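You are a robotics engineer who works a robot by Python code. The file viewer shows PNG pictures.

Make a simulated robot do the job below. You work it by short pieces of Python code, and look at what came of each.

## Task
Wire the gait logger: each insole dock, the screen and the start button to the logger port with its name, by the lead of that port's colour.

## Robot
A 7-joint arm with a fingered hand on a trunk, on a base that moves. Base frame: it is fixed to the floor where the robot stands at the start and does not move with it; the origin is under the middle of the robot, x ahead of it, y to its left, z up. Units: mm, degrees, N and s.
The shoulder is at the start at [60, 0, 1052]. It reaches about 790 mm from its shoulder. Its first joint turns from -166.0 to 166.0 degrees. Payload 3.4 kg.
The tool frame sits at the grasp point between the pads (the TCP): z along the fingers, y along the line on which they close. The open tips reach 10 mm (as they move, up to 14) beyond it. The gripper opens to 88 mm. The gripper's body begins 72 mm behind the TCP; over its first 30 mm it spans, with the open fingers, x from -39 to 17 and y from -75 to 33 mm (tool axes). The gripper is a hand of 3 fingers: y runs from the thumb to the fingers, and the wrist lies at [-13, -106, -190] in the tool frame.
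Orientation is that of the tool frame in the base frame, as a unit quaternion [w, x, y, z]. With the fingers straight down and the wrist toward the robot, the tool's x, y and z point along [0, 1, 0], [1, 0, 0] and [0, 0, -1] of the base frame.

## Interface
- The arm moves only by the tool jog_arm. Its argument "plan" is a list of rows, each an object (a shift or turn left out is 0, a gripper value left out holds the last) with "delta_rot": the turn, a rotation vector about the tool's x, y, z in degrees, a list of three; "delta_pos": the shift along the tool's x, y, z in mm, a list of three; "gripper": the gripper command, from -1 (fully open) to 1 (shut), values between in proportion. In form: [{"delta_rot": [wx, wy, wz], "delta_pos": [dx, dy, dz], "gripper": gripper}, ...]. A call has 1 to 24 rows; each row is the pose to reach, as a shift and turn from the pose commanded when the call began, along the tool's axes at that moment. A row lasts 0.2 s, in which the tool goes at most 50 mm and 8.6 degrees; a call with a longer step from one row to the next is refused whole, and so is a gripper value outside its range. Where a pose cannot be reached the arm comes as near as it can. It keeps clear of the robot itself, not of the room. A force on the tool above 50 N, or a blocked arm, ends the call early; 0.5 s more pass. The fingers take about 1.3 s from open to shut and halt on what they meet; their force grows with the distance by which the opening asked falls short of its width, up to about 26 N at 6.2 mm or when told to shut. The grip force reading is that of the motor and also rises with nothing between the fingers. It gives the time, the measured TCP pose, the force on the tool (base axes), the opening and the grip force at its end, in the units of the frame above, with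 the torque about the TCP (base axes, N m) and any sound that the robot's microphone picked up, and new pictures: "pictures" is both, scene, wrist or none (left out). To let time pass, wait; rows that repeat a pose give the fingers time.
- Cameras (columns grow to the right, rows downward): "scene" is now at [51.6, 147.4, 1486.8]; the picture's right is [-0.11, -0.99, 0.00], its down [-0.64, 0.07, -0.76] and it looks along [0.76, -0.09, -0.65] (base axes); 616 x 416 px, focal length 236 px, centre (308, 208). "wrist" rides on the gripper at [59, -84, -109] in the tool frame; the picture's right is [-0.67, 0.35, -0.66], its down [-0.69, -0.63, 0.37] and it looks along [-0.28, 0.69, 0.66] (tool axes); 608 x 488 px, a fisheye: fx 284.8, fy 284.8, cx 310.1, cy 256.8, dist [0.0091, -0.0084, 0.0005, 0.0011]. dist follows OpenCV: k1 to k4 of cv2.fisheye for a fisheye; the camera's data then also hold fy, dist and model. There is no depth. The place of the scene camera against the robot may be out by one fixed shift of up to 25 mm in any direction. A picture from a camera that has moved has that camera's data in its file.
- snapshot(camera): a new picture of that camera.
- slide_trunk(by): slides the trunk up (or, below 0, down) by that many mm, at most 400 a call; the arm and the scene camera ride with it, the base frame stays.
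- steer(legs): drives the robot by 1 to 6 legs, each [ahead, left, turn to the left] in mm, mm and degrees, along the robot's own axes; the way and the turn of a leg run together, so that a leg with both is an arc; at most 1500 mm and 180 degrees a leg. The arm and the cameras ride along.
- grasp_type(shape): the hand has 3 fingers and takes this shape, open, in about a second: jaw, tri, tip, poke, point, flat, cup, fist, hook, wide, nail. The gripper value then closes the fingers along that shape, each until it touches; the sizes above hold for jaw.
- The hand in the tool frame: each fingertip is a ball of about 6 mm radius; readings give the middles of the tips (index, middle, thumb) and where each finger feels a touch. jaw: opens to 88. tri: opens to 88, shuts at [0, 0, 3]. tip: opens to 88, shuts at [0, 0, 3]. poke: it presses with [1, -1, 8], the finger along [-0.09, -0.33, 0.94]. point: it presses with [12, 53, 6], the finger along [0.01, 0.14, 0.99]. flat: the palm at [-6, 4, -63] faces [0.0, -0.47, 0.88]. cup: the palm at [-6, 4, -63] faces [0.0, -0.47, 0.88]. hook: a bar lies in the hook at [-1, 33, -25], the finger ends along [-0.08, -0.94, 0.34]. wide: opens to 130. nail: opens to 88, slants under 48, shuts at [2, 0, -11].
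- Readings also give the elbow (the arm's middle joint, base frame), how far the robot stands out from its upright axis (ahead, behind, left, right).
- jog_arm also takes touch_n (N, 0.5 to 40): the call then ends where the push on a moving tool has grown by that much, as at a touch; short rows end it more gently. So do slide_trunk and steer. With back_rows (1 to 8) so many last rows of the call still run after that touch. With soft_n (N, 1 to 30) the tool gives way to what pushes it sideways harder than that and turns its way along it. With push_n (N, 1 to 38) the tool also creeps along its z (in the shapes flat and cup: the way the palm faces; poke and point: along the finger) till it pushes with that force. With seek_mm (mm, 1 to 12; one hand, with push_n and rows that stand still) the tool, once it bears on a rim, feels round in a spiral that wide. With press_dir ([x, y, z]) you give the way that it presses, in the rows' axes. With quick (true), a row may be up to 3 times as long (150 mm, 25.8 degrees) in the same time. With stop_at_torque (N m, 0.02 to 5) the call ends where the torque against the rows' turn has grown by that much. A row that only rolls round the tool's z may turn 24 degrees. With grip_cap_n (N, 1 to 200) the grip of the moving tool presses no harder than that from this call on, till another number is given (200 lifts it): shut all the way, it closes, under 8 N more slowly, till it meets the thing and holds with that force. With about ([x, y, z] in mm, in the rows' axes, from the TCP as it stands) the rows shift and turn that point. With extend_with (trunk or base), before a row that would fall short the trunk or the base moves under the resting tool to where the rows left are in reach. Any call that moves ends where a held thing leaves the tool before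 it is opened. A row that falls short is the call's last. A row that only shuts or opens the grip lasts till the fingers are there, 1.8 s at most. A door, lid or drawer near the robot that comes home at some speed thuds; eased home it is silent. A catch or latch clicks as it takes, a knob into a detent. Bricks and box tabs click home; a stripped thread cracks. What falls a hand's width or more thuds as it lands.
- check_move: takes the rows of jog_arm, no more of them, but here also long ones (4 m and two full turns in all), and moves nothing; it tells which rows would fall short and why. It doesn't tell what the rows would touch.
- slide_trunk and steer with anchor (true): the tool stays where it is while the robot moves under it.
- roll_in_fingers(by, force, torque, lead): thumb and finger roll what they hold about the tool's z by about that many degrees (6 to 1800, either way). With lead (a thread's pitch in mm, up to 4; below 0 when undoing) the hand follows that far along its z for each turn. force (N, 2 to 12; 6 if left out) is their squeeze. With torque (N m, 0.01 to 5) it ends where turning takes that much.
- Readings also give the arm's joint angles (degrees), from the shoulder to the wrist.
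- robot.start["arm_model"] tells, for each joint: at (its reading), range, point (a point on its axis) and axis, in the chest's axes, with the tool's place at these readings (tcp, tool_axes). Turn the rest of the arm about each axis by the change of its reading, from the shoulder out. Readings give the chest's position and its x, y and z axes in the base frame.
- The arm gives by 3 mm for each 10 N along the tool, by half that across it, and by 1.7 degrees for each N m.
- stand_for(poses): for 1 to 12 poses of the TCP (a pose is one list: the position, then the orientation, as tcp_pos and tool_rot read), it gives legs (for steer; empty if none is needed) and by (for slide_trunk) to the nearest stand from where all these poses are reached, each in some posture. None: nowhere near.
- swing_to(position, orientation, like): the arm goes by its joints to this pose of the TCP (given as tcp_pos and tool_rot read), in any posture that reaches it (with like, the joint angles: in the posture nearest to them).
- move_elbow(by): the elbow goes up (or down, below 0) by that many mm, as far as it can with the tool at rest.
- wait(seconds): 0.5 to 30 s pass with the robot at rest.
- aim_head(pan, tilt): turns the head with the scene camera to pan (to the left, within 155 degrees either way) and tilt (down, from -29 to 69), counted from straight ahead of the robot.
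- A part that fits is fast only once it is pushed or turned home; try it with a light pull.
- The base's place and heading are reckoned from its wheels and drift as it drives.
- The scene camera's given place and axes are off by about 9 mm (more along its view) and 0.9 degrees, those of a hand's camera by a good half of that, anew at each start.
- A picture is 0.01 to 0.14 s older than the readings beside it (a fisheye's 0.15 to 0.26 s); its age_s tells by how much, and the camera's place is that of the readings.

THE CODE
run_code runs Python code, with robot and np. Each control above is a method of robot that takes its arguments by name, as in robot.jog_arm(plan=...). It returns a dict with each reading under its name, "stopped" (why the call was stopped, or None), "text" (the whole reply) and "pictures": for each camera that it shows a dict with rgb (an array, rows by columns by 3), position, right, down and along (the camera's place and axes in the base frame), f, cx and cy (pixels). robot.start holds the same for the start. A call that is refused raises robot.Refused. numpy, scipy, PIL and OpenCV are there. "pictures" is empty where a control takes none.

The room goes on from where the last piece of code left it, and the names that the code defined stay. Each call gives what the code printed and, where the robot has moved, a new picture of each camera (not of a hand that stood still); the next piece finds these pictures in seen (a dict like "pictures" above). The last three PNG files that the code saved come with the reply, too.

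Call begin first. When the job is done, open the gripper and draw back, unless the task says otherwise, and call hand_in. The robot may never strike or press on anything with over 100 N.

Request:
begin()

```text
The code runs in /workdir/runs/start0.
time_s: 0.0
tcp_pos: [359.8, 428.5, 1062.4]
tool_rot: [0.0, 0.707, 0.707, 0.0]
ft_force: [0.1, -0.2, 1.0]
torque: [-0.05, 0.0, 0.07]
gripper_width: 87.5
finger_force: 0.0
shape: jaw
fingertips: [[4.7, 49.6, 1.0], [-9.4, 50.6, 3.1], [0.1, -50.2, 1.1]]
joint angles: [71.0, -51.1, 98.8, 73.6, 26.7, 64.6, 41.9]
elbow: [23.0, 206.5, 1208.2]
trunk travel left (down, up): [-525.0, 65.0]
robot x, y, heading: [2.4, -0.6, -0.2]
stands out: [424.0, 265.0, 505.0, 251.0]
chest position: [-0.2, 2.2, 1050.7]
chest axes: [[1.0, 0.0, 0.0007], [0.0, 1.0, -0.0014], [-0.0007, 0.0014, 1.0]]
head pan, tilt: [-6.4, 40.5]
at 0 s; pictures: scene, wrist
```

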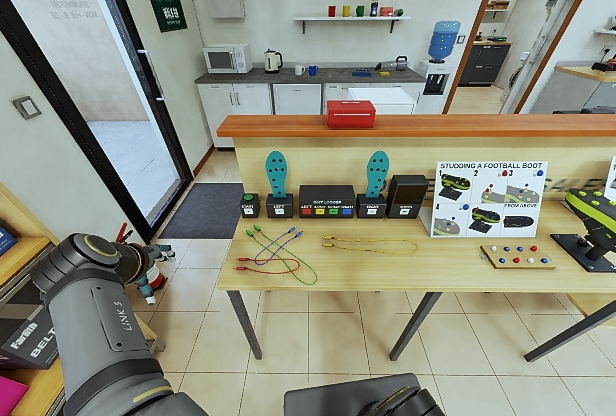

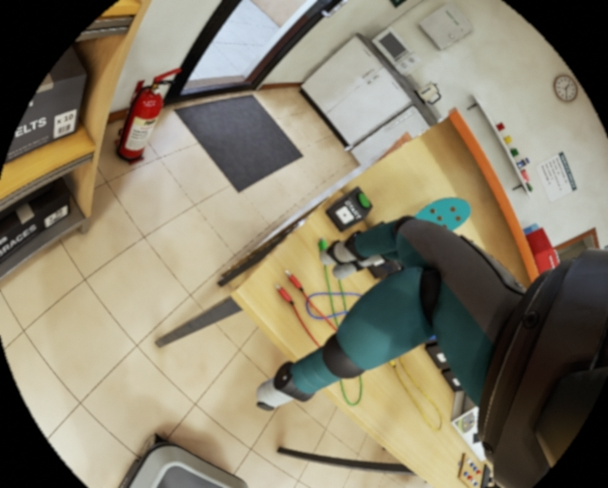

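```python
from PIL import Image
import cv2, json
s=robot.start
for k,v in s.items():
    if k not in('pictures',): print(k, v)
for c,p in s['pictures'].items():
    print(c,{k:v for k,v in p.items() if k!='rgb'})
def crop(p,box,sc,name):
    rgb=p['rgb'] if isinstance(p,dict) else p
    im=Image.fromarray(np.asarray(rgb).astype(np.uint8)).crop(box)
    im=im.resize((int(im.width*sc),int(im.height*sc)),Image.BICUBIC); im.save(name)
crop(s['pictures']['scene'],(215,135,445,300),5,'a.png')
```

```text
stopped None
text time_s: 0.0
tcp_pos: [359.8, 428.5, 1062.4]
tool_rot: [0.0, 0.707, 0.707, 0.0]
ft_force: [0.1, -0.2, 1.0]
torque: [-0.05, 0.0, 0.07]
gripper_width: 87.5
finger_force: 0.0
shape: jaw
fingertips: [[4.7, 49.6, 1.0], [-9.4, 50.6, 3.1], [0.1, -50.2, 1.1]]
joint angles: [71.0, -51.1, 98.8, 73.6, 26.7, 64.6, 41.9]
elbow: [23.0, 206.5, 1208.2]
trunk travel left (down, up): [-525.0, 65.0]
robot x, y, heading: [2.4, -0.6, -0.2]
stands out: [424.0, 265.0, 505.0, 251.0]
chest position: [-0.2, 2.2, 1050.7]
chest axes: [[1.0, 0.0, 0.0007], [0.0, 1.0, -0.0014], [-0.0007, 0.0014, 1.0]]
head pan, tilt: [-6.4, 40.5]
time_s 0.0
tcp_pos [359.8, 428.5, 1062.4]
tool_rot [0.0, 0.707, 0.707, 0.0]
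ft_force [0.1, -0.2, 1.0]
torque [-0.05, 0.0, 0.07]
gripper_width 87.5
finger_force 0.0
shape jaw
fingertips [[4.7, 49.6, 1.0], [-9.4, 50.6, 3.1], [0.1, -50.2, 1.1]]
joint angles [71.0, -51.1, 98.8, 73.6, 26.7, 64.6, 41.9]
elbow [23.0, 206.5, 1208.2]
trunk travel left (down, up) [-525.0, 65.0]
robot x, y, heading [2.4, -0.6, -0.2]
stands out [424.0, 265.0, 505.0, 251.0]
chest position [-0.2, 2.2, 1050.7]
chest axes [[1.0, 0.0, 0.0007], [0.0, 1.0, -0.0014], [-0.0007, 0.0014, 1.0]]
head pan, tilt [-6.4, 40.5]
arm_model {'at': [71.01, -51.1, 98.76, 73.57, 26.72, 64.62, 41.86], 'range': [[-164.0, 164.0], [-84.0, 118.0], [-147.0, 147.0], [2.0, 147.0], [-164.0, 164.0], [-115.0, 115.0], [-172.0, 172.0]], 'point': [[60.6, -1.3, -153.2], [60.7, -1.5, 0.3], [41.0, 55.9, 49.5], [25.8, 204.0, 160.1], [87.8, 284.1, 188.3], [255.7, 411.6, 201.8], [297.8, 411.7, 145.9]], 'axis': [[-0.0007, 0.0014, -1.0], [0.9456, 0.3255, -0.0002], [-0.2528, 0.735, 0.6292], [-0.3465, 0.5384, -0.7682], [0.7949, 0.6033, 0.0642], [-0.5334, 0.7454, -0.3998], [0.6019, 0.0025, -0.7986]], 'slides': [False, False, False, False, False, False, False], 'tcp': [361.6, 424.8, 12.1], 'tool_axes': [[-0.0008, 1.0, 0.0025], [1.0, 0.0008, 0.0001], [0.0001, 0.0025, -1.0]]}
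scene {'position': array([  51.6,  147.4, 1486.8]), 'right': array([-0.1117, -0.9937,  0.0013]), 'down': array([-0.6446,  0.0715, -0.7612]), 'along': array([ 0.7563, -0.0859, -0.6486]), 'f': 235.7, 'cx': 308.0, 'cy': 208.0, 'age_s': 0.028}
wrist {'position': array([ 276.3,  485.7, 1172. ]), 'right': array([ 0.3471, -0.6689,  0.6573]), 'down': array([-0.6293, -0.6858, -0.3656]), 'along': array([ 0.6954, -0.2867, -0.659 ]), 'f': 284.8, 'cx': 310.1, 'cy': 256.8, 'fy': 284.8, 'dist': array([ 0.0091, -0.0084,  0.0005,  0.0011]), 'model': 'fisheye', 'age_s': 0.233}
at 0 s; pictures: a.png
```

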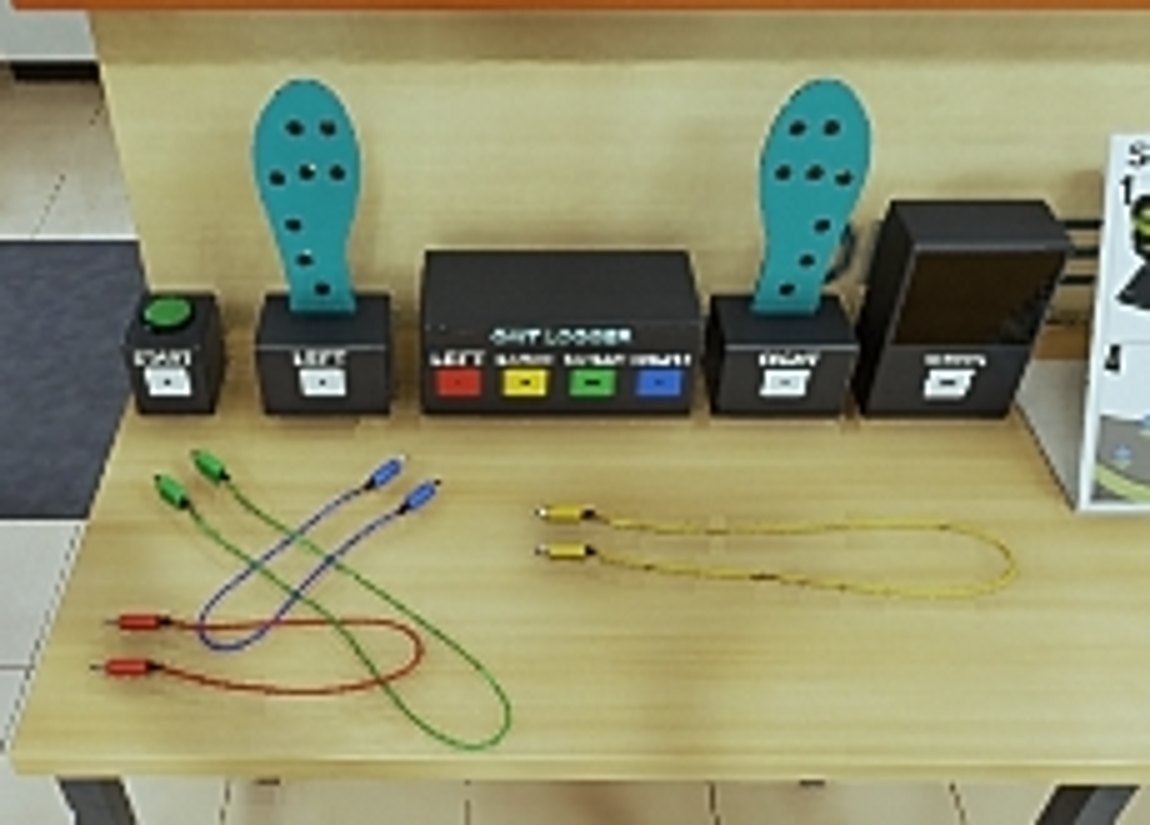

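```python
from scipy.spatial.transform import Rotation as Rot
from scipy.optimize import least_squares
np.set_printoptions(precision=2,suppress=True,linewidth=150)
def ray(p,u,v):
    if p.get('model')=='fisheye':
        K=np.array([[p['f'],0,p['cx']],[0,p['fy'],p['cy']],[0,0,1]])
        xd=(u-p['cx'])/p['f']; yd=(v-p['cy'])/p['fy']; td=np.hypot(xd,yd); k=p['dist']; th=td
        for i in range(20):
            th=td/(1+k[0]*th**2+k[1]*th**4+k[2]*th**6+k[3]*th**8)
        s_=np.sin(th)/max(td,1e-9); d=np.array([xd*s_,yd*s_,np.cos(th)])
    else:
        d=np.array([(u-p['cx'])/p['f'],(v-p['cy'])/p['f'],1.])
    d=d[0]*np.array(p['right'])+d[1]*np.array(p['down'])+d[2]*np.array(p['along'])
    return np.array(p['position'],float),d/np.linalg.norm(d)
def proj(p,X):
    X=np.asarray(X,float); d=X-np.array(p['position'])
    x=d@np.array(p['right']);y=d@np.array(p['down']);z=d@np.array(p['along'])
    if p.get('model')=='fisheye':
        r=np.hypot(x,y); th=np.arctan2(r,z);k=p['dist']
        td=th*(1+k[0]*th**2+k[1]*th**4+k[2]*th**6+k[3]*th**8)
        return np.stack([p['cx']+p['f']*td*x/np.maximum(r,1e-9),p['cy']+p['fy']*td*y/np.maximum(r,1e-9)],-1)
    return np.stack([p['cx']+p['f']*x/z,p['cy']+p['f']*y/z],-1)
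def onz(p,u,v,z):
    o,d=ray(p,u,v); return o+d*(z-o[2])/d[2]
def tri(obs):
    A=np.zeros((3,3));b=np.zeros(3);rs=[]
    for p,u,v in obs:
        o,d=ray(p,u,v);M=np.eye(3)-np.outer(d,d);A+=M;b+=M@o;rs.append((o,M))
    X=np.linalg.solve(A,b)
    return X,[round(float(np.linalg.norm(M@(X-o))),1) for o,M in rs]
S0=s['pictures']['scene'];W0=s['pictures']['wrist']
print(tri([(S0,217,288),(W0,232,295)]))
print(tri([(S0,243,259.3),(W0,295,281)]))
print(tri([(S0,241,268.4),(W0,285,295)]))
print(tri([(S0,248.5,197.4),(W0,365,201)]))
print(tri([(S0,248.5,211.4),(W0,347,213)]))
crop(W0,(220,160,500,440),4,'b.png')
```

```text
(array([504.88, 399.93, 774.74]), [2.0, 2.0])
(array([605.94, 321.99, 788.56]), [0.0, 0.0])
(array([567.01, 325.3 , 787.82]), [0.3, 0.3])
(array([850.44, 305.62, 880.55]), [2.3, 2.3])
(array([817.93, 311.9 , 836.89]), [2.0, 2.0])
at 0 s; pictures: b.png
```

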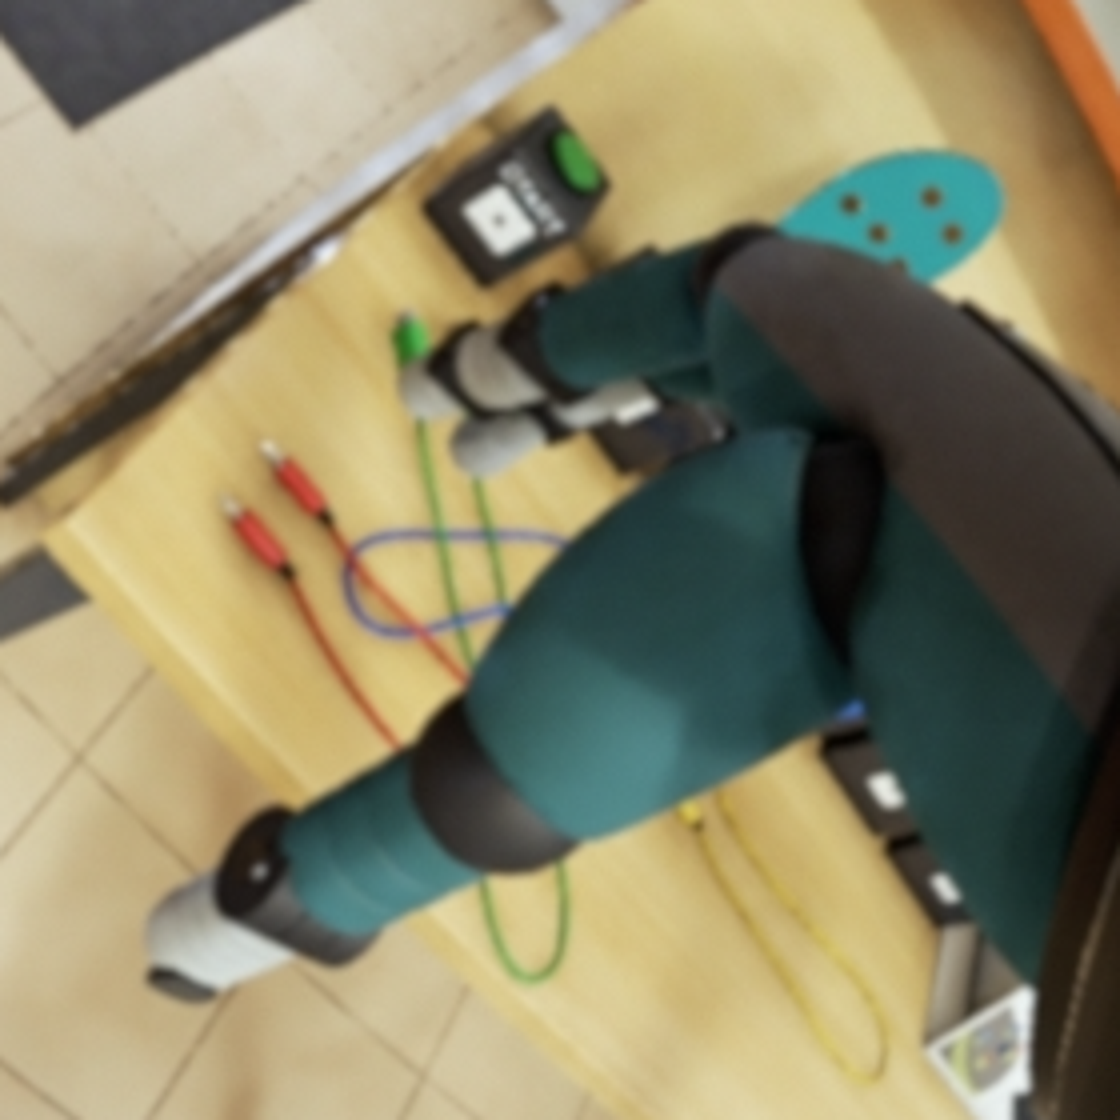

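```python
def q2R(q): return Rot.from_quat([q[1],q[2],q[3],q[0]]).as_matrix()
def R2q(R):
    q=Rot.from_matrix(R).as_quat(); return [float(q[3]),float(q[0]),float(q[1]),float(q[2])]
ST={'r':s}
def upd(r):
    ST['r']=r; return r
def cur():
    r=ST['r']; return np.array(r['tcp_pos'],float),q2R(r['tool_rot'])
def brief(r=None):
    r=r or ST['r']
    print('t',r['time_s'],'tcp',r['tcp_pos'],'q',r['tool_rot'],'F',r['ft_force'],'T',r['torque'],'w',r['gripper_width'],'ff',r['finger_force'],'stop',r['stopped'])
def Rtool(yaw,tilt,opt='A'):
    # plug axis horizontal at heading yaw; fingers lean toward plug tip by tilt
    t=np.radians(tilt);c,s_=np.cos(t),np.sin(t)
    z=np.array([s_,0,-c]); x=np.array([c,0,s_]) if opt=='A' else -np.array([c,0,s_])
    R=np.stack([x,np.cross(z,x),z],1)
    return Rot.from_euler('z',yaw,degrees=True).as_matrix()@R
def pose(p,R): return [float(v) for v in p]+R2q(R)
for opt in 'AB':
  for tilt in (20,40):
    ps=[pose([790,y,825],Rtool(0,tilt,opt)) for y in (310,190,60,-100,-190,-290)]
    print(opt,tilt,robot.stand_for(poses=ps)['text'])
for nm,(u,v) in dict(start=(248.5,211.4),left=(279.5,211.4),red=(306.5,211.4),yel=(320,211.4),grn=(333.5,211.4),blu=(346.8,211.4),right=(372,211.4),scr=(404.5,211.4)).items():
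    print(nm,onz(S0,u,v,828))
for nm,(u,v) in dict(r1=(243,259.3),r2=(241,268.4),g1=(256.6,228),g2=(249,233.4),b1=(292.4,229.4),b2=(299.5,234),y1=(328,237.6),y2=(328,245.2)).items():
    print(nm,onz(S0,u,v,786))
```

```text
A 20 legs: [[375.0, 75.0, 0.0]]
by: 0.0
A 40 legs: [[300.0, 75.0, 0.0]]
by: 0.0
B 20 legs: [[375.0, -75.0, 0.0]]
by: 0.0
B 40 legs: [[300.0, -75.0, 0.0]]
by: 0.0
start [825.5 313.1 828. ]
left [811.03 182.64 828.  ]
red [798.42  68.95 828.  ]
yel [792.11  12.09 828.  ]
grn [785.8  -44.79 828.  ]
blu [ 779.59 -100.83  828.  ]
right [ 767.81 -207.06  828.  ]
scr [ 752.61 -344.12  828.  ]
r1 [608.03 322.63 786.  ]
r2 [568.77 325.82 786.  ]
g1 [764.67 281.84 786.  ]
g2 [736.91 310.91 786.  ]
b1 [740.07 134.08 786.  ]
b2 [710.89 107.05 786.  ]
y1 [678.74  -4.46 786.  ]
y2 [639.76   2.49 786.  ]
at 0 s; pictures: scene, wrist
```

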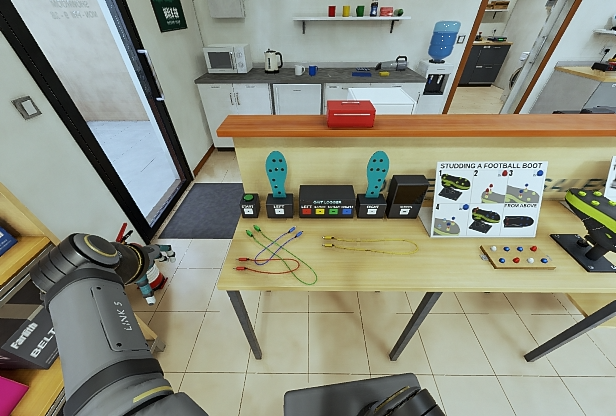

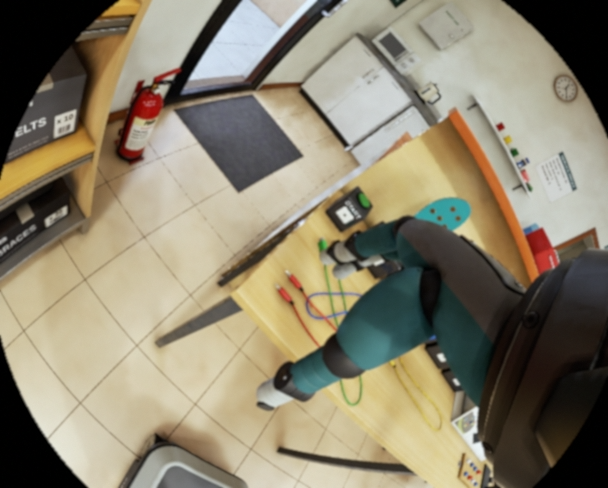

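```python
print(onz(S0,259,358,0),onz(S0,392,358,0), onz(S0,217,288,780), onz(S0,560,293,780))
r=upd(robot.aim_head(pan=0,tilt=69)); brief()
crop(r['pictures']['scene'],(0,0,616,416),2,'a.png')
```

```text
[536.09 365.42   0.  ] [ 453.66 -370.54    0.  ] [503.84 398.21 780.  ] [ 361.72 -713.39  780.  ]
t 1.3 tcp [360.1, 428.5, 1062.2] q [0.0, 0.707, 0.707, -0.001] F [-0.4, -0.1, -0.2] T [-0.01, 0.04, 0.0] w 87.5 ff 0.2 stop None
at 1 s; pictures: scene, wrist, a.png
```

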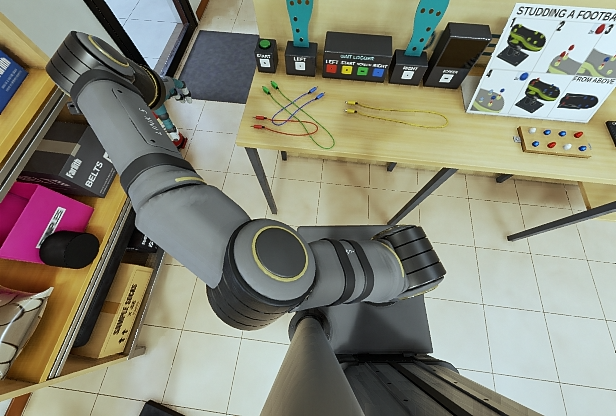

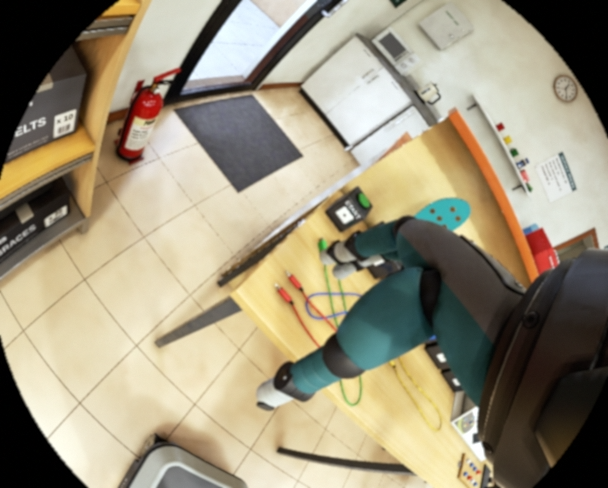

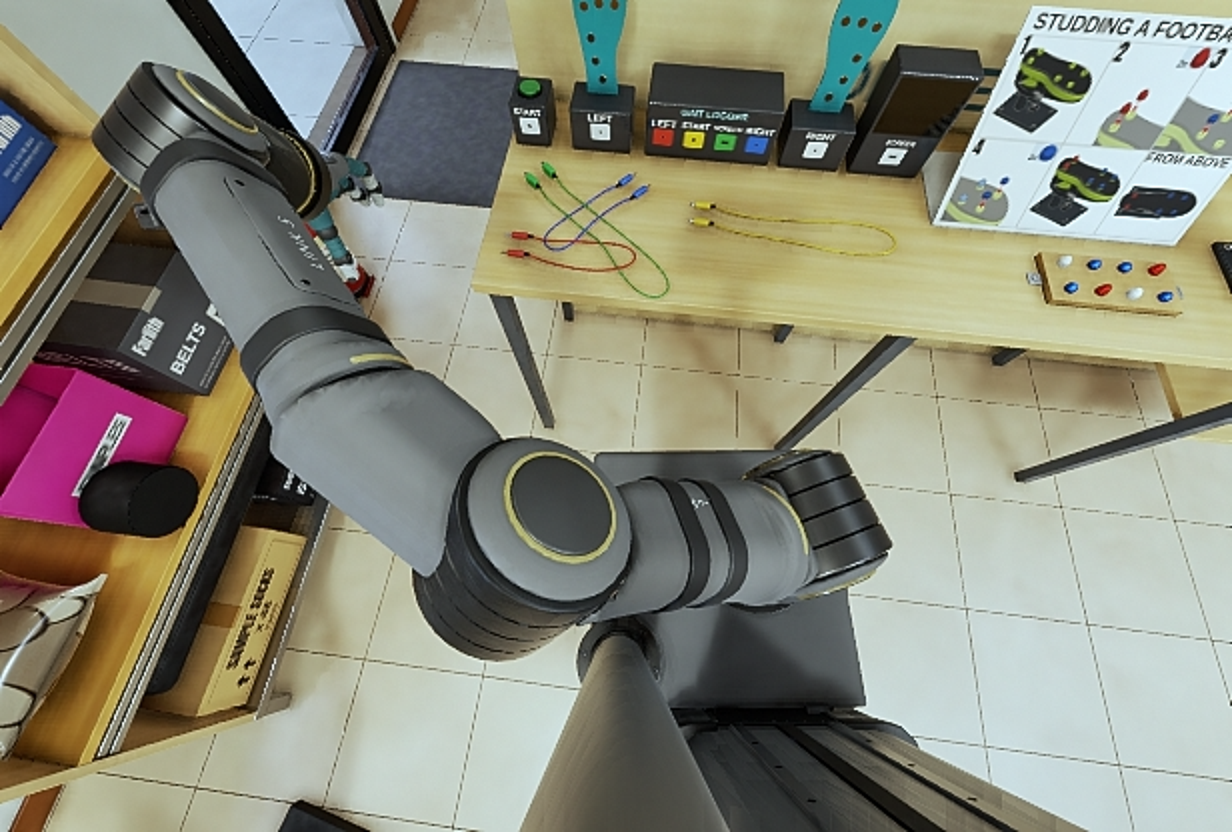

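```python
S1=r['pictures']['scene']
print({k:v for k,v in S1.items() if k!='rgb'})
for uv in [(298,226.5),(385,226),(432,352),(420,295)]:
    print(uv,[onz(S1,*uv,z) for z in (300,850,880)])
print(tri([(S0,285,392),(S1,298,226.5)]))
print(onz(S1,274,213,0),onz(S1,391,224,0),onz(S1,237,144,780),onz(S1,600,181,780))
for nm,a,b in [('start',(248.5,211.4),(265.5,63)),('left',(279.5,211.4),(300,66)),('scr',(404.5,211.4),(446.5,78.5))]:
    print(nm,onz(S0,*a,828),onz(S1,*b,828))
print(r['text'])
```

```text
{'position': array([   8.7,  160.1, 1440.7]), 'right': array([ 0., -1.,  0.]), 'down': array([-0.93, -0.  , -0.36]), 'along': array([ 0.36, -0.  , -0.93]), 'f': 235.7, 'cx': 308.0, 'cy': 208.0, 'age_s': 0.03}
(298, 226.5) [array([354.78, 209.4 , 300.  ]), array([187.91, 185.63, 850.  ]), array([178.81, 184.33, 880.  ])]
(385, 226) [array([ 358.21, -229.73,  300.  ]), array([189.69, -41.77, 850.  ]), array([180.5 , -31.52, 880.  ])]
(432, 352) [array([-192.93, -362.17,  300.  ]), array([ -95.71, -110.35,  850.  ]), array([-90.41, -96.62, 880.  ])]
(420, 295) [array([  31.52, -350.36,  300.  ]), array([  20.52, -104.24,  850.  ]), array([ 19.92, -90.81, 880.  ])]
(array([185.91, 183.37, 855.67]), [2.0, 2.0])
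[537.04 380.08   0.  ] [ 463.54 -372.23    0.  ] [498.1  398.84 780.  ] [ 360.56 -762.28  780.  ]
start [825.5 313.1 828. ] [820.35 316.55 828.  ]
left [811.03 182.64 828.  ] [805.27 189.56 828.  ]
scr [ 752.61 -344.12  828.  ] [ 744.43 -332.75  828.  ]
time_s: 1.3
tcp_pos: [360.1, 428.5, 1062.2]
tool_rot: [0.0, 0.707, 0.707, -0.001]
ft_force: [-0.4, -0.1, -0.2]
torque: [-0.01, 0.04, 0.0]
gripper_width: 87.5
finger_force: 0.2
shape: jaw
fingertips: [[4.7, 49.6, 1.0], [-9.4, 50.6, 3.1], [0.1, -50.2, 1.1]]
joint angles: [71.1, -51.2, 98.8, 73.5, 26.7, 64.6, 41.9]
elbow: [23.0, 206.5, 1208.2]
trunk travel left (down, up): [-525.0, 65.0]
robot x, y, heading: [2.4, -0.6, -0.2]
stands out: [424.0, 265.0, 505.0, 251.0]
chest position: [-0.2, 2.2, 1050.7]
chest axes: [[1.0, 0.0, 0.0007], [0.0, 1.0, -0.0014], [-0.0007, 0.0014, 1.0]]
head pan, tilt: [0.1, 68.7]
at 1 s; pictures: none, as the robot has not moved
```

```python
r=upd(robot.steer(legs=[[0,0,-6.2],[215,20,0]])); brief(); print(r['text'])
r=upd(robot.aim_head(pan=-8,tilt=52))
S2=r['pictures']['scene']
crop(S2,(150,90,470,330),4,'a.png')
```

```text
t 3.6 tcp [614.8, 385.1, 1061.7] q [0.001, 0.743, 0.67, 0.001] F [0.2, 0.4, 0.2] T [-0.03, -0.03, 0.05] w 87.6 ff 0.0 stop None
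time_s: 3.6
tcp_pos: [614.8, 385.1, 1061.7]
tool_rot: [0.001, 0.743, 0.67, 0.001]
ft_force: [0.2, 0.4, 0.2]
torque: [-0.03, -0.03, 0.05]
gripper_width: 87.6
finger_force: 0.0
shape: jaw
fingertips: [[4.7, 49.6, 1.0], [-9.4, 50.6, 3.1], [0.1, -50.2, 1.1]]
joint angles: [71.1, -51.1, 98.8, 73.5, 26.7, 64.6, 41.8]
elbow: [260.5, 199.4, 1212.5]
trunk travel left (down, up): [-525.0, 65.0]
robot x, y, heading: [214.6, -1.8, -6.0]
stands out: [423.0, 263.0, 505.0, 268.0]
chest position: [212.3, -0.8, 1051.5]
chest axes: [[0.9946, -0.104, 0.0014], [0.104, 0.9946, -0.0014], [-0.0012, 0.0015, 1.0]]
head pan, tilt: [0.1, 68.7]
at 5 s; pictures: scene, wrist, a.png
```

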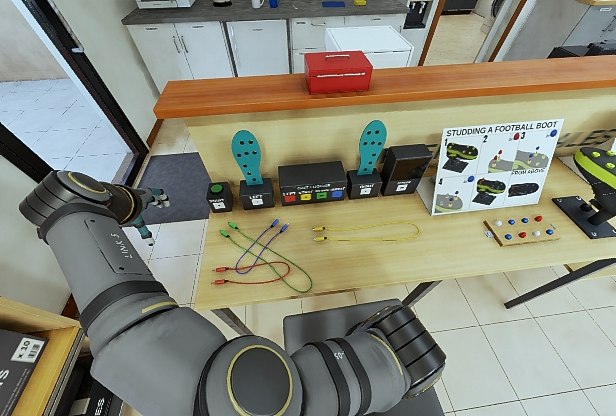

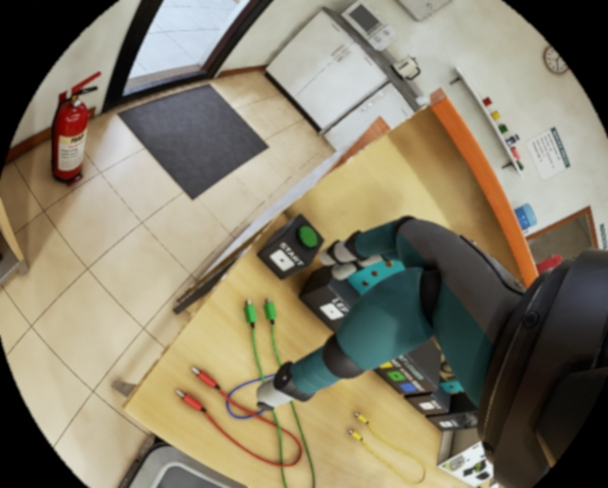

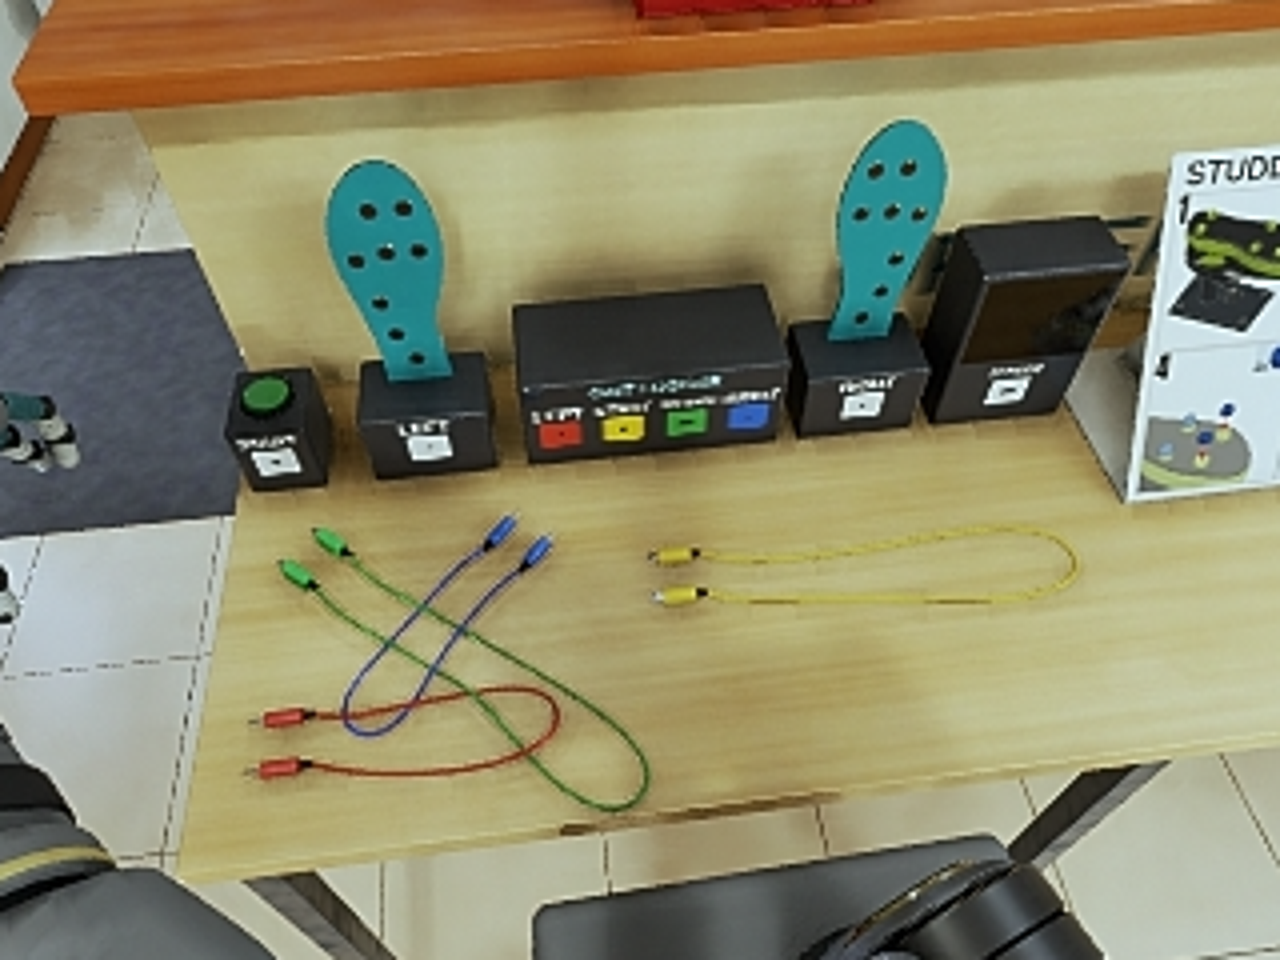

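```python
AM=s['arm_model']
AT=np.array(AM['at']);RNG=np.array(AM['range']);PT=np.array(AM['point']);AX=np.array(AM['axis']);AX/=np.linalg.norm(AX,axis=1)[:,None]
R0=Rot.from_matrix(np.array(AM['tool_axes']).T).as_matrix();P0=np.array(AM['tcp'])
def fk(q,r=None,full=False):
    r=r or ST['r']
    R=np.array(r['chest axes']).T; p=np.array(r['chest position'],float); pts=[];axs=[]
    for i in range(7):
        pts.append(p+R@PT[i]); axs.append(R@AX[i])
        Ri=Rot.from_rotvec(AX[i]*np.radians(q[i]-AT[i])).as_matrix()
        p=p+R@(PT[i]-Ri@PT[i]); R=R@Ri
    if full: return p+R@P0,R@R0,np.array(pts),np.array(axs)
    return p+R@P0,R@R0
def ik(p,R,q0,r=None,it=150):
    q=np.array(q0,float)
    for i in range(it):
        pp,RR,pts,axs=fk(q,r,True)
        e=np.r_[p-pp,200*Rot.from_matrix(R@RR.T).as_rotvec()]
        if np.linalg.norm(e)<0.3: break
        J=np.vstack([np.cross(axs,pp-pts).T,200*axs.T])
        dq=np.degrees(J.T@np.linalg.solve(J@J.T+100*np.eye(6),e))
        m=np.abs(dq).max()
        if m>10:dq*=10/m
        q=np.clip(q+dq,RNG[:,0]+2,RNG[:,1]-2)
    return q,float(np.linalg.norm(e))
print(fk(r['joint angles']),r['tcp_pos'])
q0=np.array(r['joint angles'])
YAW=-6.3
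def sock(y): return np.array([790+0.11*y-25,y,825])
for opt in 'AB':
  for tilt in (25,40):
    print(opt,tilt)
    for y in (313,185,70,-100,-207,-340):
        best=None
        for k in range(4):
            qq,e=ik(sock(y),Rtool(YAW,tilt,opt),q0 if k==0 else np.random.uniform(RNG[:,0],RNG[:,1]))
            if best is None or e<best[1]-0.5: best=(qq,e)
        print('  ',y,best[0].round(0),round(best[1],1))
```

```text
(array([ 617.05,  384.18, 1062.86]), array([[ 0.1 ,  0.99,  0.  ],
       [ 0.99, -0.1 , -0.  ],
       [ 0.  ,  0.  , -1.  ]])) [615.0, 386.5, 1061.6]
A 25
   313 [-49.  94.  42.   5. -83.  93. 150.] 36.1
   185 [111. -82. 117.  57.  22.  70. 132.] 0.3
   70 [105. -82. 108.  86.  36.  53. 113.] 0.3
   -100 [117. -77. 109. 104.  50.  32.  84.] 0.0
   -207 [136. -68. 116. 105.  50.  18.  67.] 0.0
   -340 [ 154.  -82.  106.   95.  -89.  -30. -153.] 0.3
A 40
   313 [-58.  91. -31.  16. 161. -85. -18.] 23.2
   185 [102. -82. 118.  69.  12.  57. 149.] 0.3
   70 [ 98. -82. 112.  95.  27.  38. 131.] 0.3
   -100 [112. -77. 113. 113.  58.  14.  87.] 0.0
   -207 [142. -57. 130. 114.  47.  -9.  71.] 0.0
   -340 [-101.  -79. -113.  104.   37.  -61.  -25.] 0.0
B 25
   313 [126. -62. 145.  72. -87. -38.  56.] 0.2
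   185 [135. -52. 145.  93. -81. -46.  32.] 0.3
   70 [148. -48. 145.  99. -85. -55.  21.] 0.2
   -100 [162. -60. 129.  92. -85. -79.  13.] 0.3
   -207 [  72.   86.   76.   77.  -40.   59. -112.] 0.0
   -340 [  54.   86.   50.   26.   -8.   84. -139.] 0.1
B 40
   313 [120. -59. 145.  85. -56. -29.  18.] 0.2
   185 [130. -50. 145. 104. -55. -43.   0.] 0.3
   70 [145. -46. 145. 111. -63. -54.  -7.] 0.2
   -100 [162. -57. 132. 104. -72. -77.  -8.] 0.3
   -207 [  83.   98.   85.   88.  -54.   51. -116.] 0.0
   -340 [  50.   69.    8.   52. -133.  -73.    9.] 0.1
at 5 s; pictures: none, as the robot has not moved
```

```python
ST['g']=-1.0
def rows_to(wps,step=40,rstep=7,grip=None,p0=None,Rs=None):
    pc,Rc=cur()
    if p0 is not None: pc,Rc=p0,Rs
    rows=[];pp,RR=pc,Rc
    for p,R in wps:
        p=np.array(p,float); R=RR if R is None else R
        rv=Rot.from_matrix(RR.T@R).as_rotvec()
        n=int(max(1,np.ceil(np.linalg.norm(p-pp)/step),np.ceil(np.degrees(np.linalg.norm(rv))/rstep)))
        for i in range(1,n+1):
            rows.append((pp+(p-pp)*i/n,RR@Rot.from_rotvec(rv*i/n).as_matrix()))
        pp,RR=p,R
    return rows
def rel(rows,pc,Rc):
    return [dict(delta_pos=[float(v) for v in Rc.T@(p-pc)],delta_rot=[float(v) for v in np.degrees(Rot.from_matrix(Rc.T@R).as_rotvec())]) for p,R in rows]
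def goto(p,R=None,step=35,rstep=6,grip=None,via=(),hold=1,quiet=False,**kw):
    rows=rows_to(list(via)+[(p,R)],step,rstep)
    rows+= [rows[-1]]*hold
    while rows:
        ch,rows=rows[:22],rows[22:]
        pc,Rc=cur(); plan=rel(ch,pc,Rc)
        if grip is not None:
            for x in plan: x['gripper']=grip
        r=upd(robot.jog_arm(plan=plan,**kw))
        if r['stopped']: break
        if np.linalg.norm(np.array(r['tcp_pos'])-ch[-1][0])>8: print('SHORT'); break
    if not quiet:
        pc,Rc=cur(); brief()
        print('   err',(pc-np.array(p)).round(1), None if R is None else np.degrees(Rot.from_matrix(Rc@R.T).as_rotvec()).round(1),'J',r['joint angles'])
    return r
def check(p,R,via=()):
    rows=rows_to(list(via)+[(p,R)],80,20); pc,Rc=cur()
    print(robot.check_move(plan=rel(rows[:24],pc,Rc))['text'])
PICS={}
def snap(name,cam='wrist'):
    p=robot.snapshot(camera=cam)['pictures'][cam]; p['tcp'],p['R']=cur(); PICS[name]=p; return p
check([600,320,870],Rtool(90,0))
r=goto([600,320,870],Rtool(90,0))
p=snap('r1'); crop(p,(100,100,420,420),3.5,'a.png')
```

```text
every row is in reach
fingertips at the last pose, as now bent (base frame): [[650.0, 323.0, 869.0], [651.0, 309.0, 868.0], [551.0, 318.0, 871.0]]
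t 7.3 tcp [599.0, 318.2, 872.8] q [0.002, 0.709, 0.705, -0.003] F [0.8, -0.2, -0.4] T [-0.04, 0.03, 0.01] w 87.6 ff 0.0 stop None
   err [-1.  -1.8  2.8] [-0.4  0.1 -0.3] J [72.2, -42.4, 123.5, 110.4, 7.3, 22.5, 53.9]
at 7 s; pictures: scene, wrist, a.png
```

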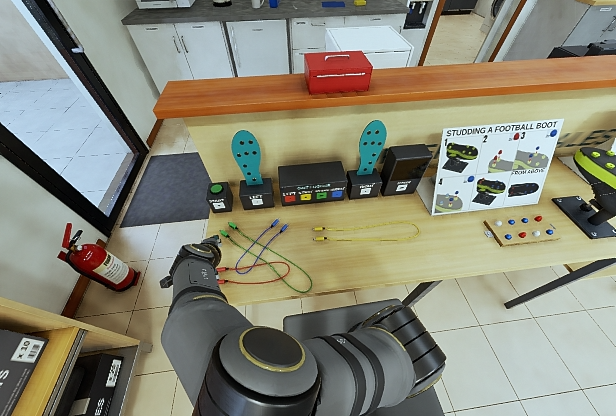

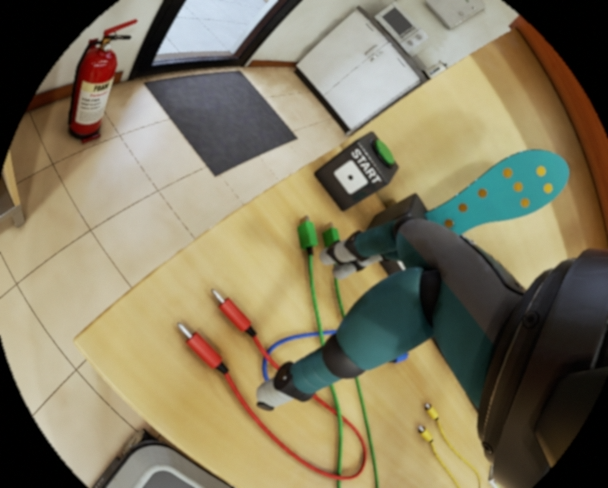

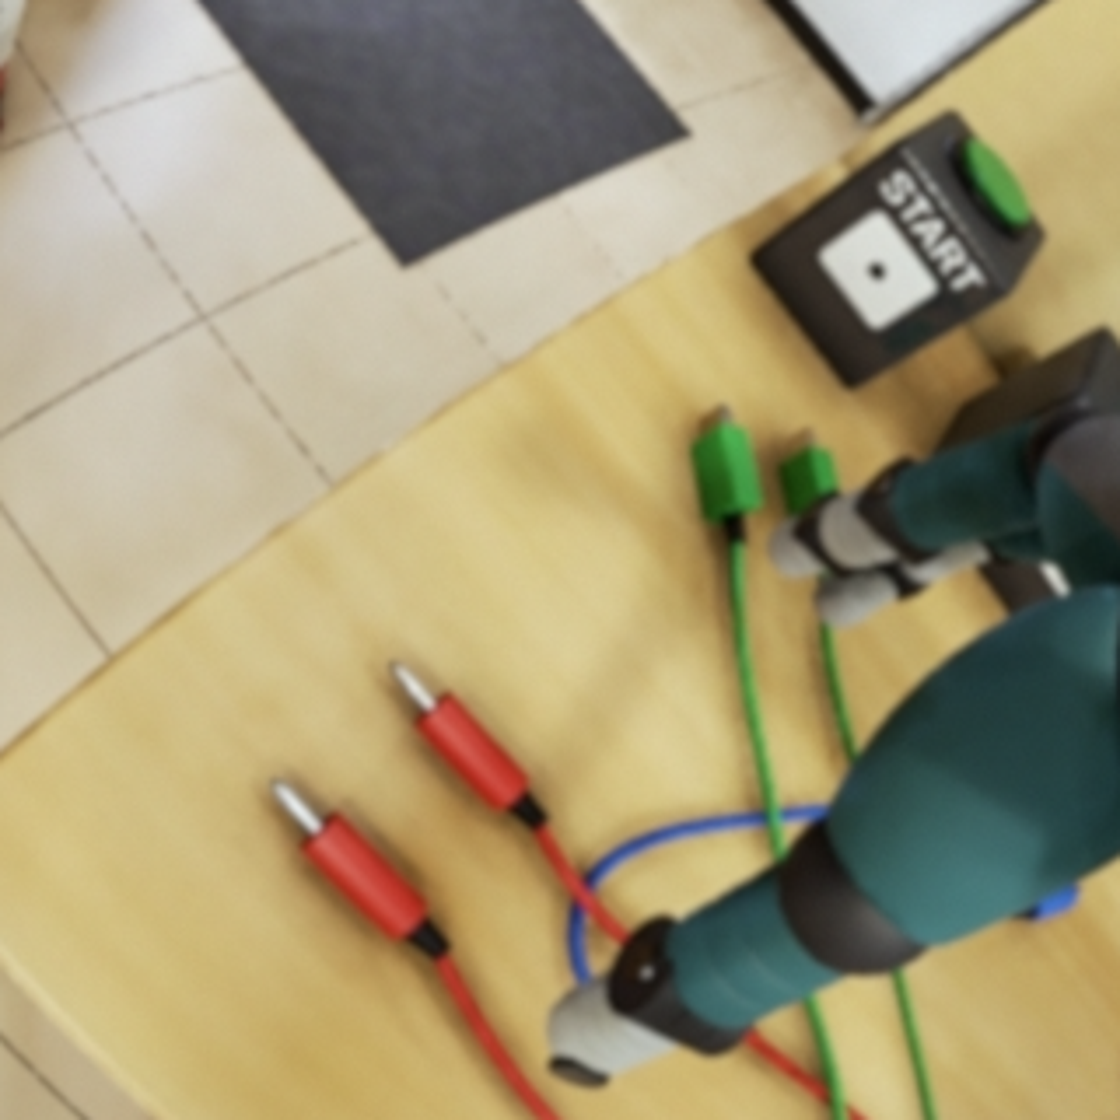

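```python
r=goto([640,150,870],Rtool(90,0)); p=snap('v2'); crop(p,(60,60,460,460),2.8,'a.png')
r=goto([650,-30,870],Rtool(90,0)); p=snap('v3'); crop(p,(60,60,460,460),2.8,'b.png')
```

```text
t 9.8 tcp [641.0, 149.9, 866.8] q [-0.001, 0.705, 0.709, 0.001] F [0.0, 0.5, -0.4] T [0.0, 0.02, 0.02] w 87.6 ff 0.0 stop None
   err [ 1.  -0.1 -3.2] [ 0.2 -0.   0.3] J [93.1, -23.7, 125.0, 131.8, -0.5, 1.9, 34.1]
t 11.7 tcp [652.5, -31.1, 871.8] q [-0.001, 0.705, 0.709, 0.001] F [-0.6, -0.4, 0.9] T [0.03, -0.03, -0.01] w 87.6 ff 0.1 stop None
   err [ 2.5 -1.1  1.8] [ 0.2 -0.   0.3] J [146.3, -12.2, 143.6, 137.0, -69.6, -11.7, 67.1]
at 12 s; pictures: scene, wrist, a.png, b.png
```

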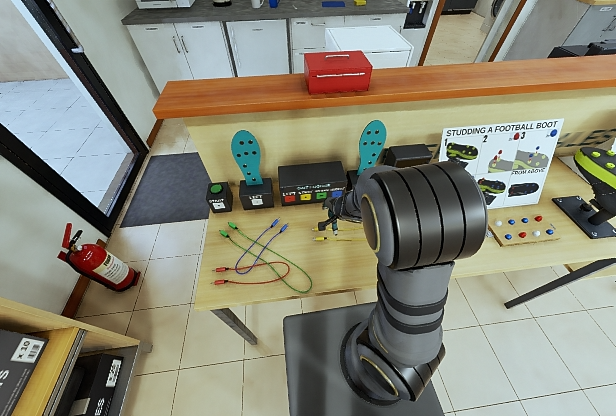

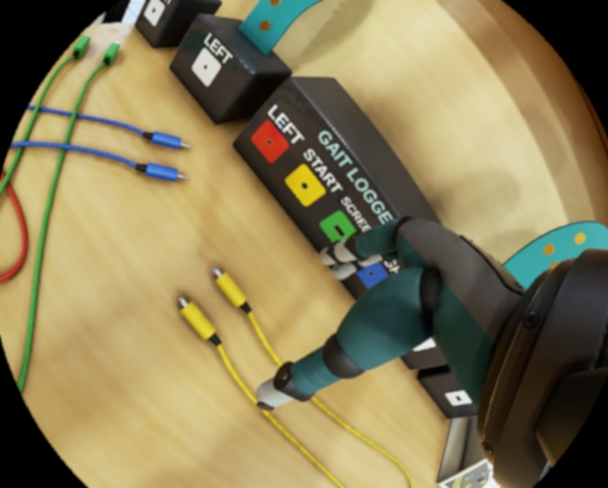

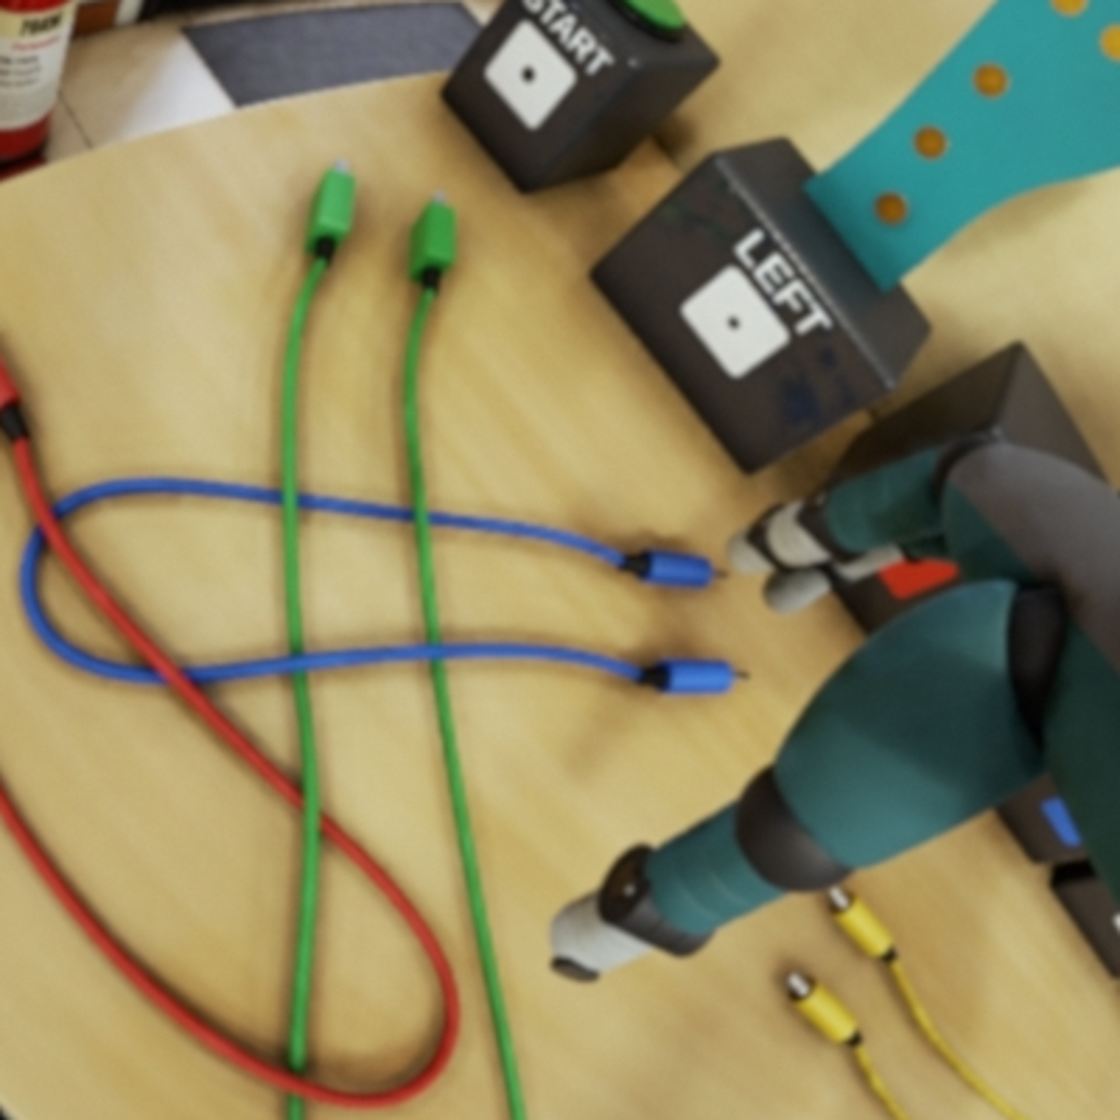

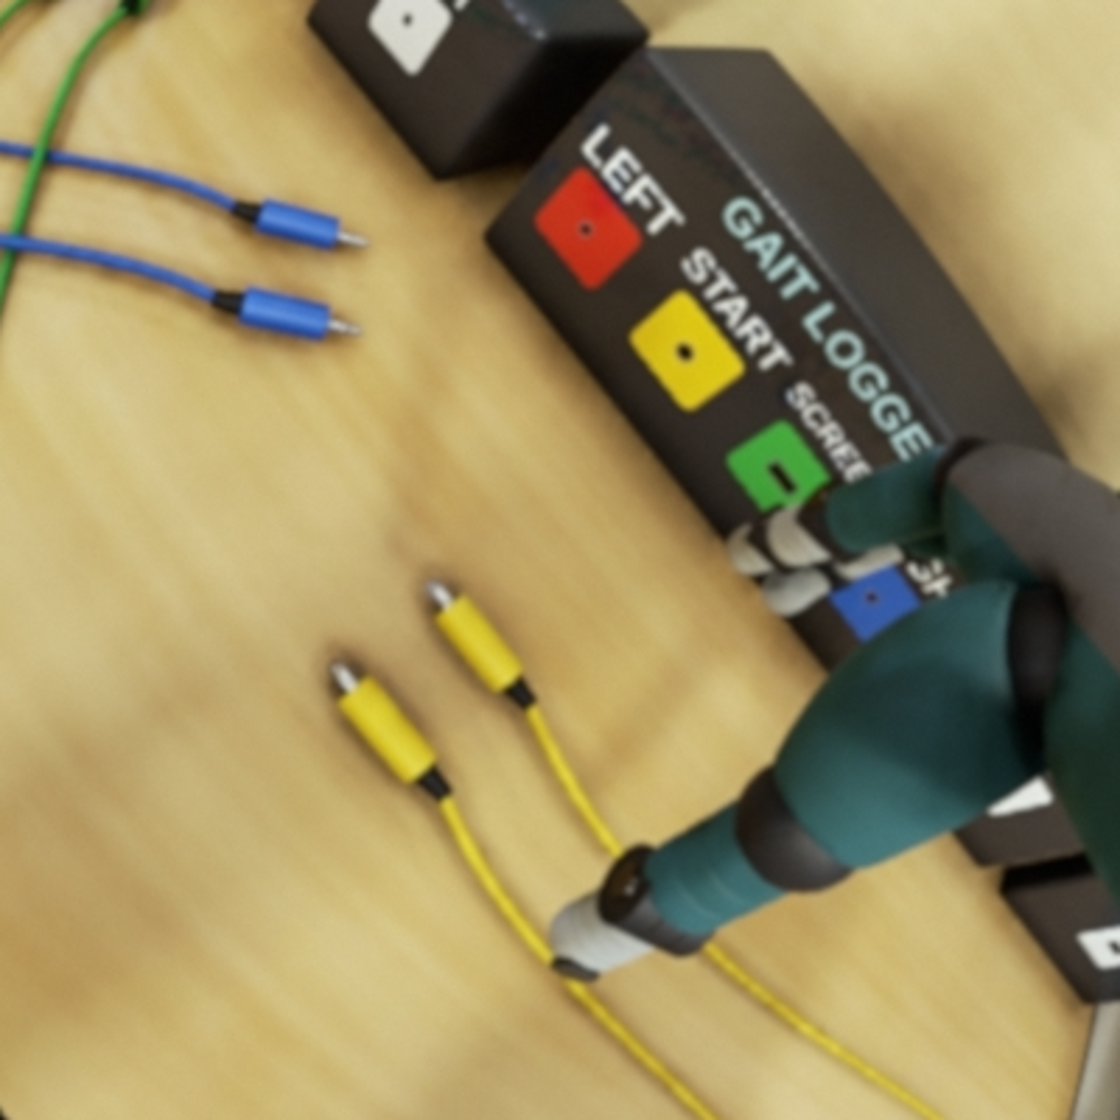

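```python
r=goto([660,-250,880],Rtool(90,0)); p=snap('v4'); crop(p,(160,20,460,320),3.6,'a.png')
r=upd(robot.wait(seconds=1)); brief()
r=goto([600,90,835],Rtool(90,0),via=[([640,90,880],None)]); p=snap('v5'); crop(p,(20,60,420,460),2.8,'b.png')
r=upd(robot.wait(seconds=1)); brief()
```

```text
t 13.7 tcp [658.6, -249.2, 876.9] q [-0.001, 0.708, 0.706, 0.002] F [-0.1, -0.1, 0.5] T [0.02, 0.01, 0.01] w 87.6 ff 0.0 stop None
   err [-1.4  0.8 -3.1] [ 0.2 -0.1 -0.2] J [161.9, -49.0, 113.5, 112.0, -82.4, -59.9, 76.8]
t 14.7 tcp [658.6, -249.2, 876.8] q [-0.001, 0.708, 0.706, 0.002] F [0.1, -0.2, -0.4] T [0.0, 0.01, 0.01] w 87.6 ff 0.0 stop None
t 17.9 tcp [601.4, 90.0, 837.8] q [0.002, 0.709, 0.705, -0.002] F [0.1, -0.3, -0.4] T [-0.03, 0.0, -0.01] w 87.6 ff 0.0 stop None
   err [1.4 0.  2.8] [-0.3  0.  -0.3] J [78.1, -42.5, 105.4, 145.1, -55.4, -22.3, 97.5]
t 18.9 tcp [601.5, 90.1, 837.9] q [0.002, 0.709, 0.705, -0.002] F [0.1, 0.6, -0.9] T [0.0, 0.01, 0.04] w 87.6 ff 0.1 stop None
at 19 s; pictures: scene, wrist, a.png, b.png
```

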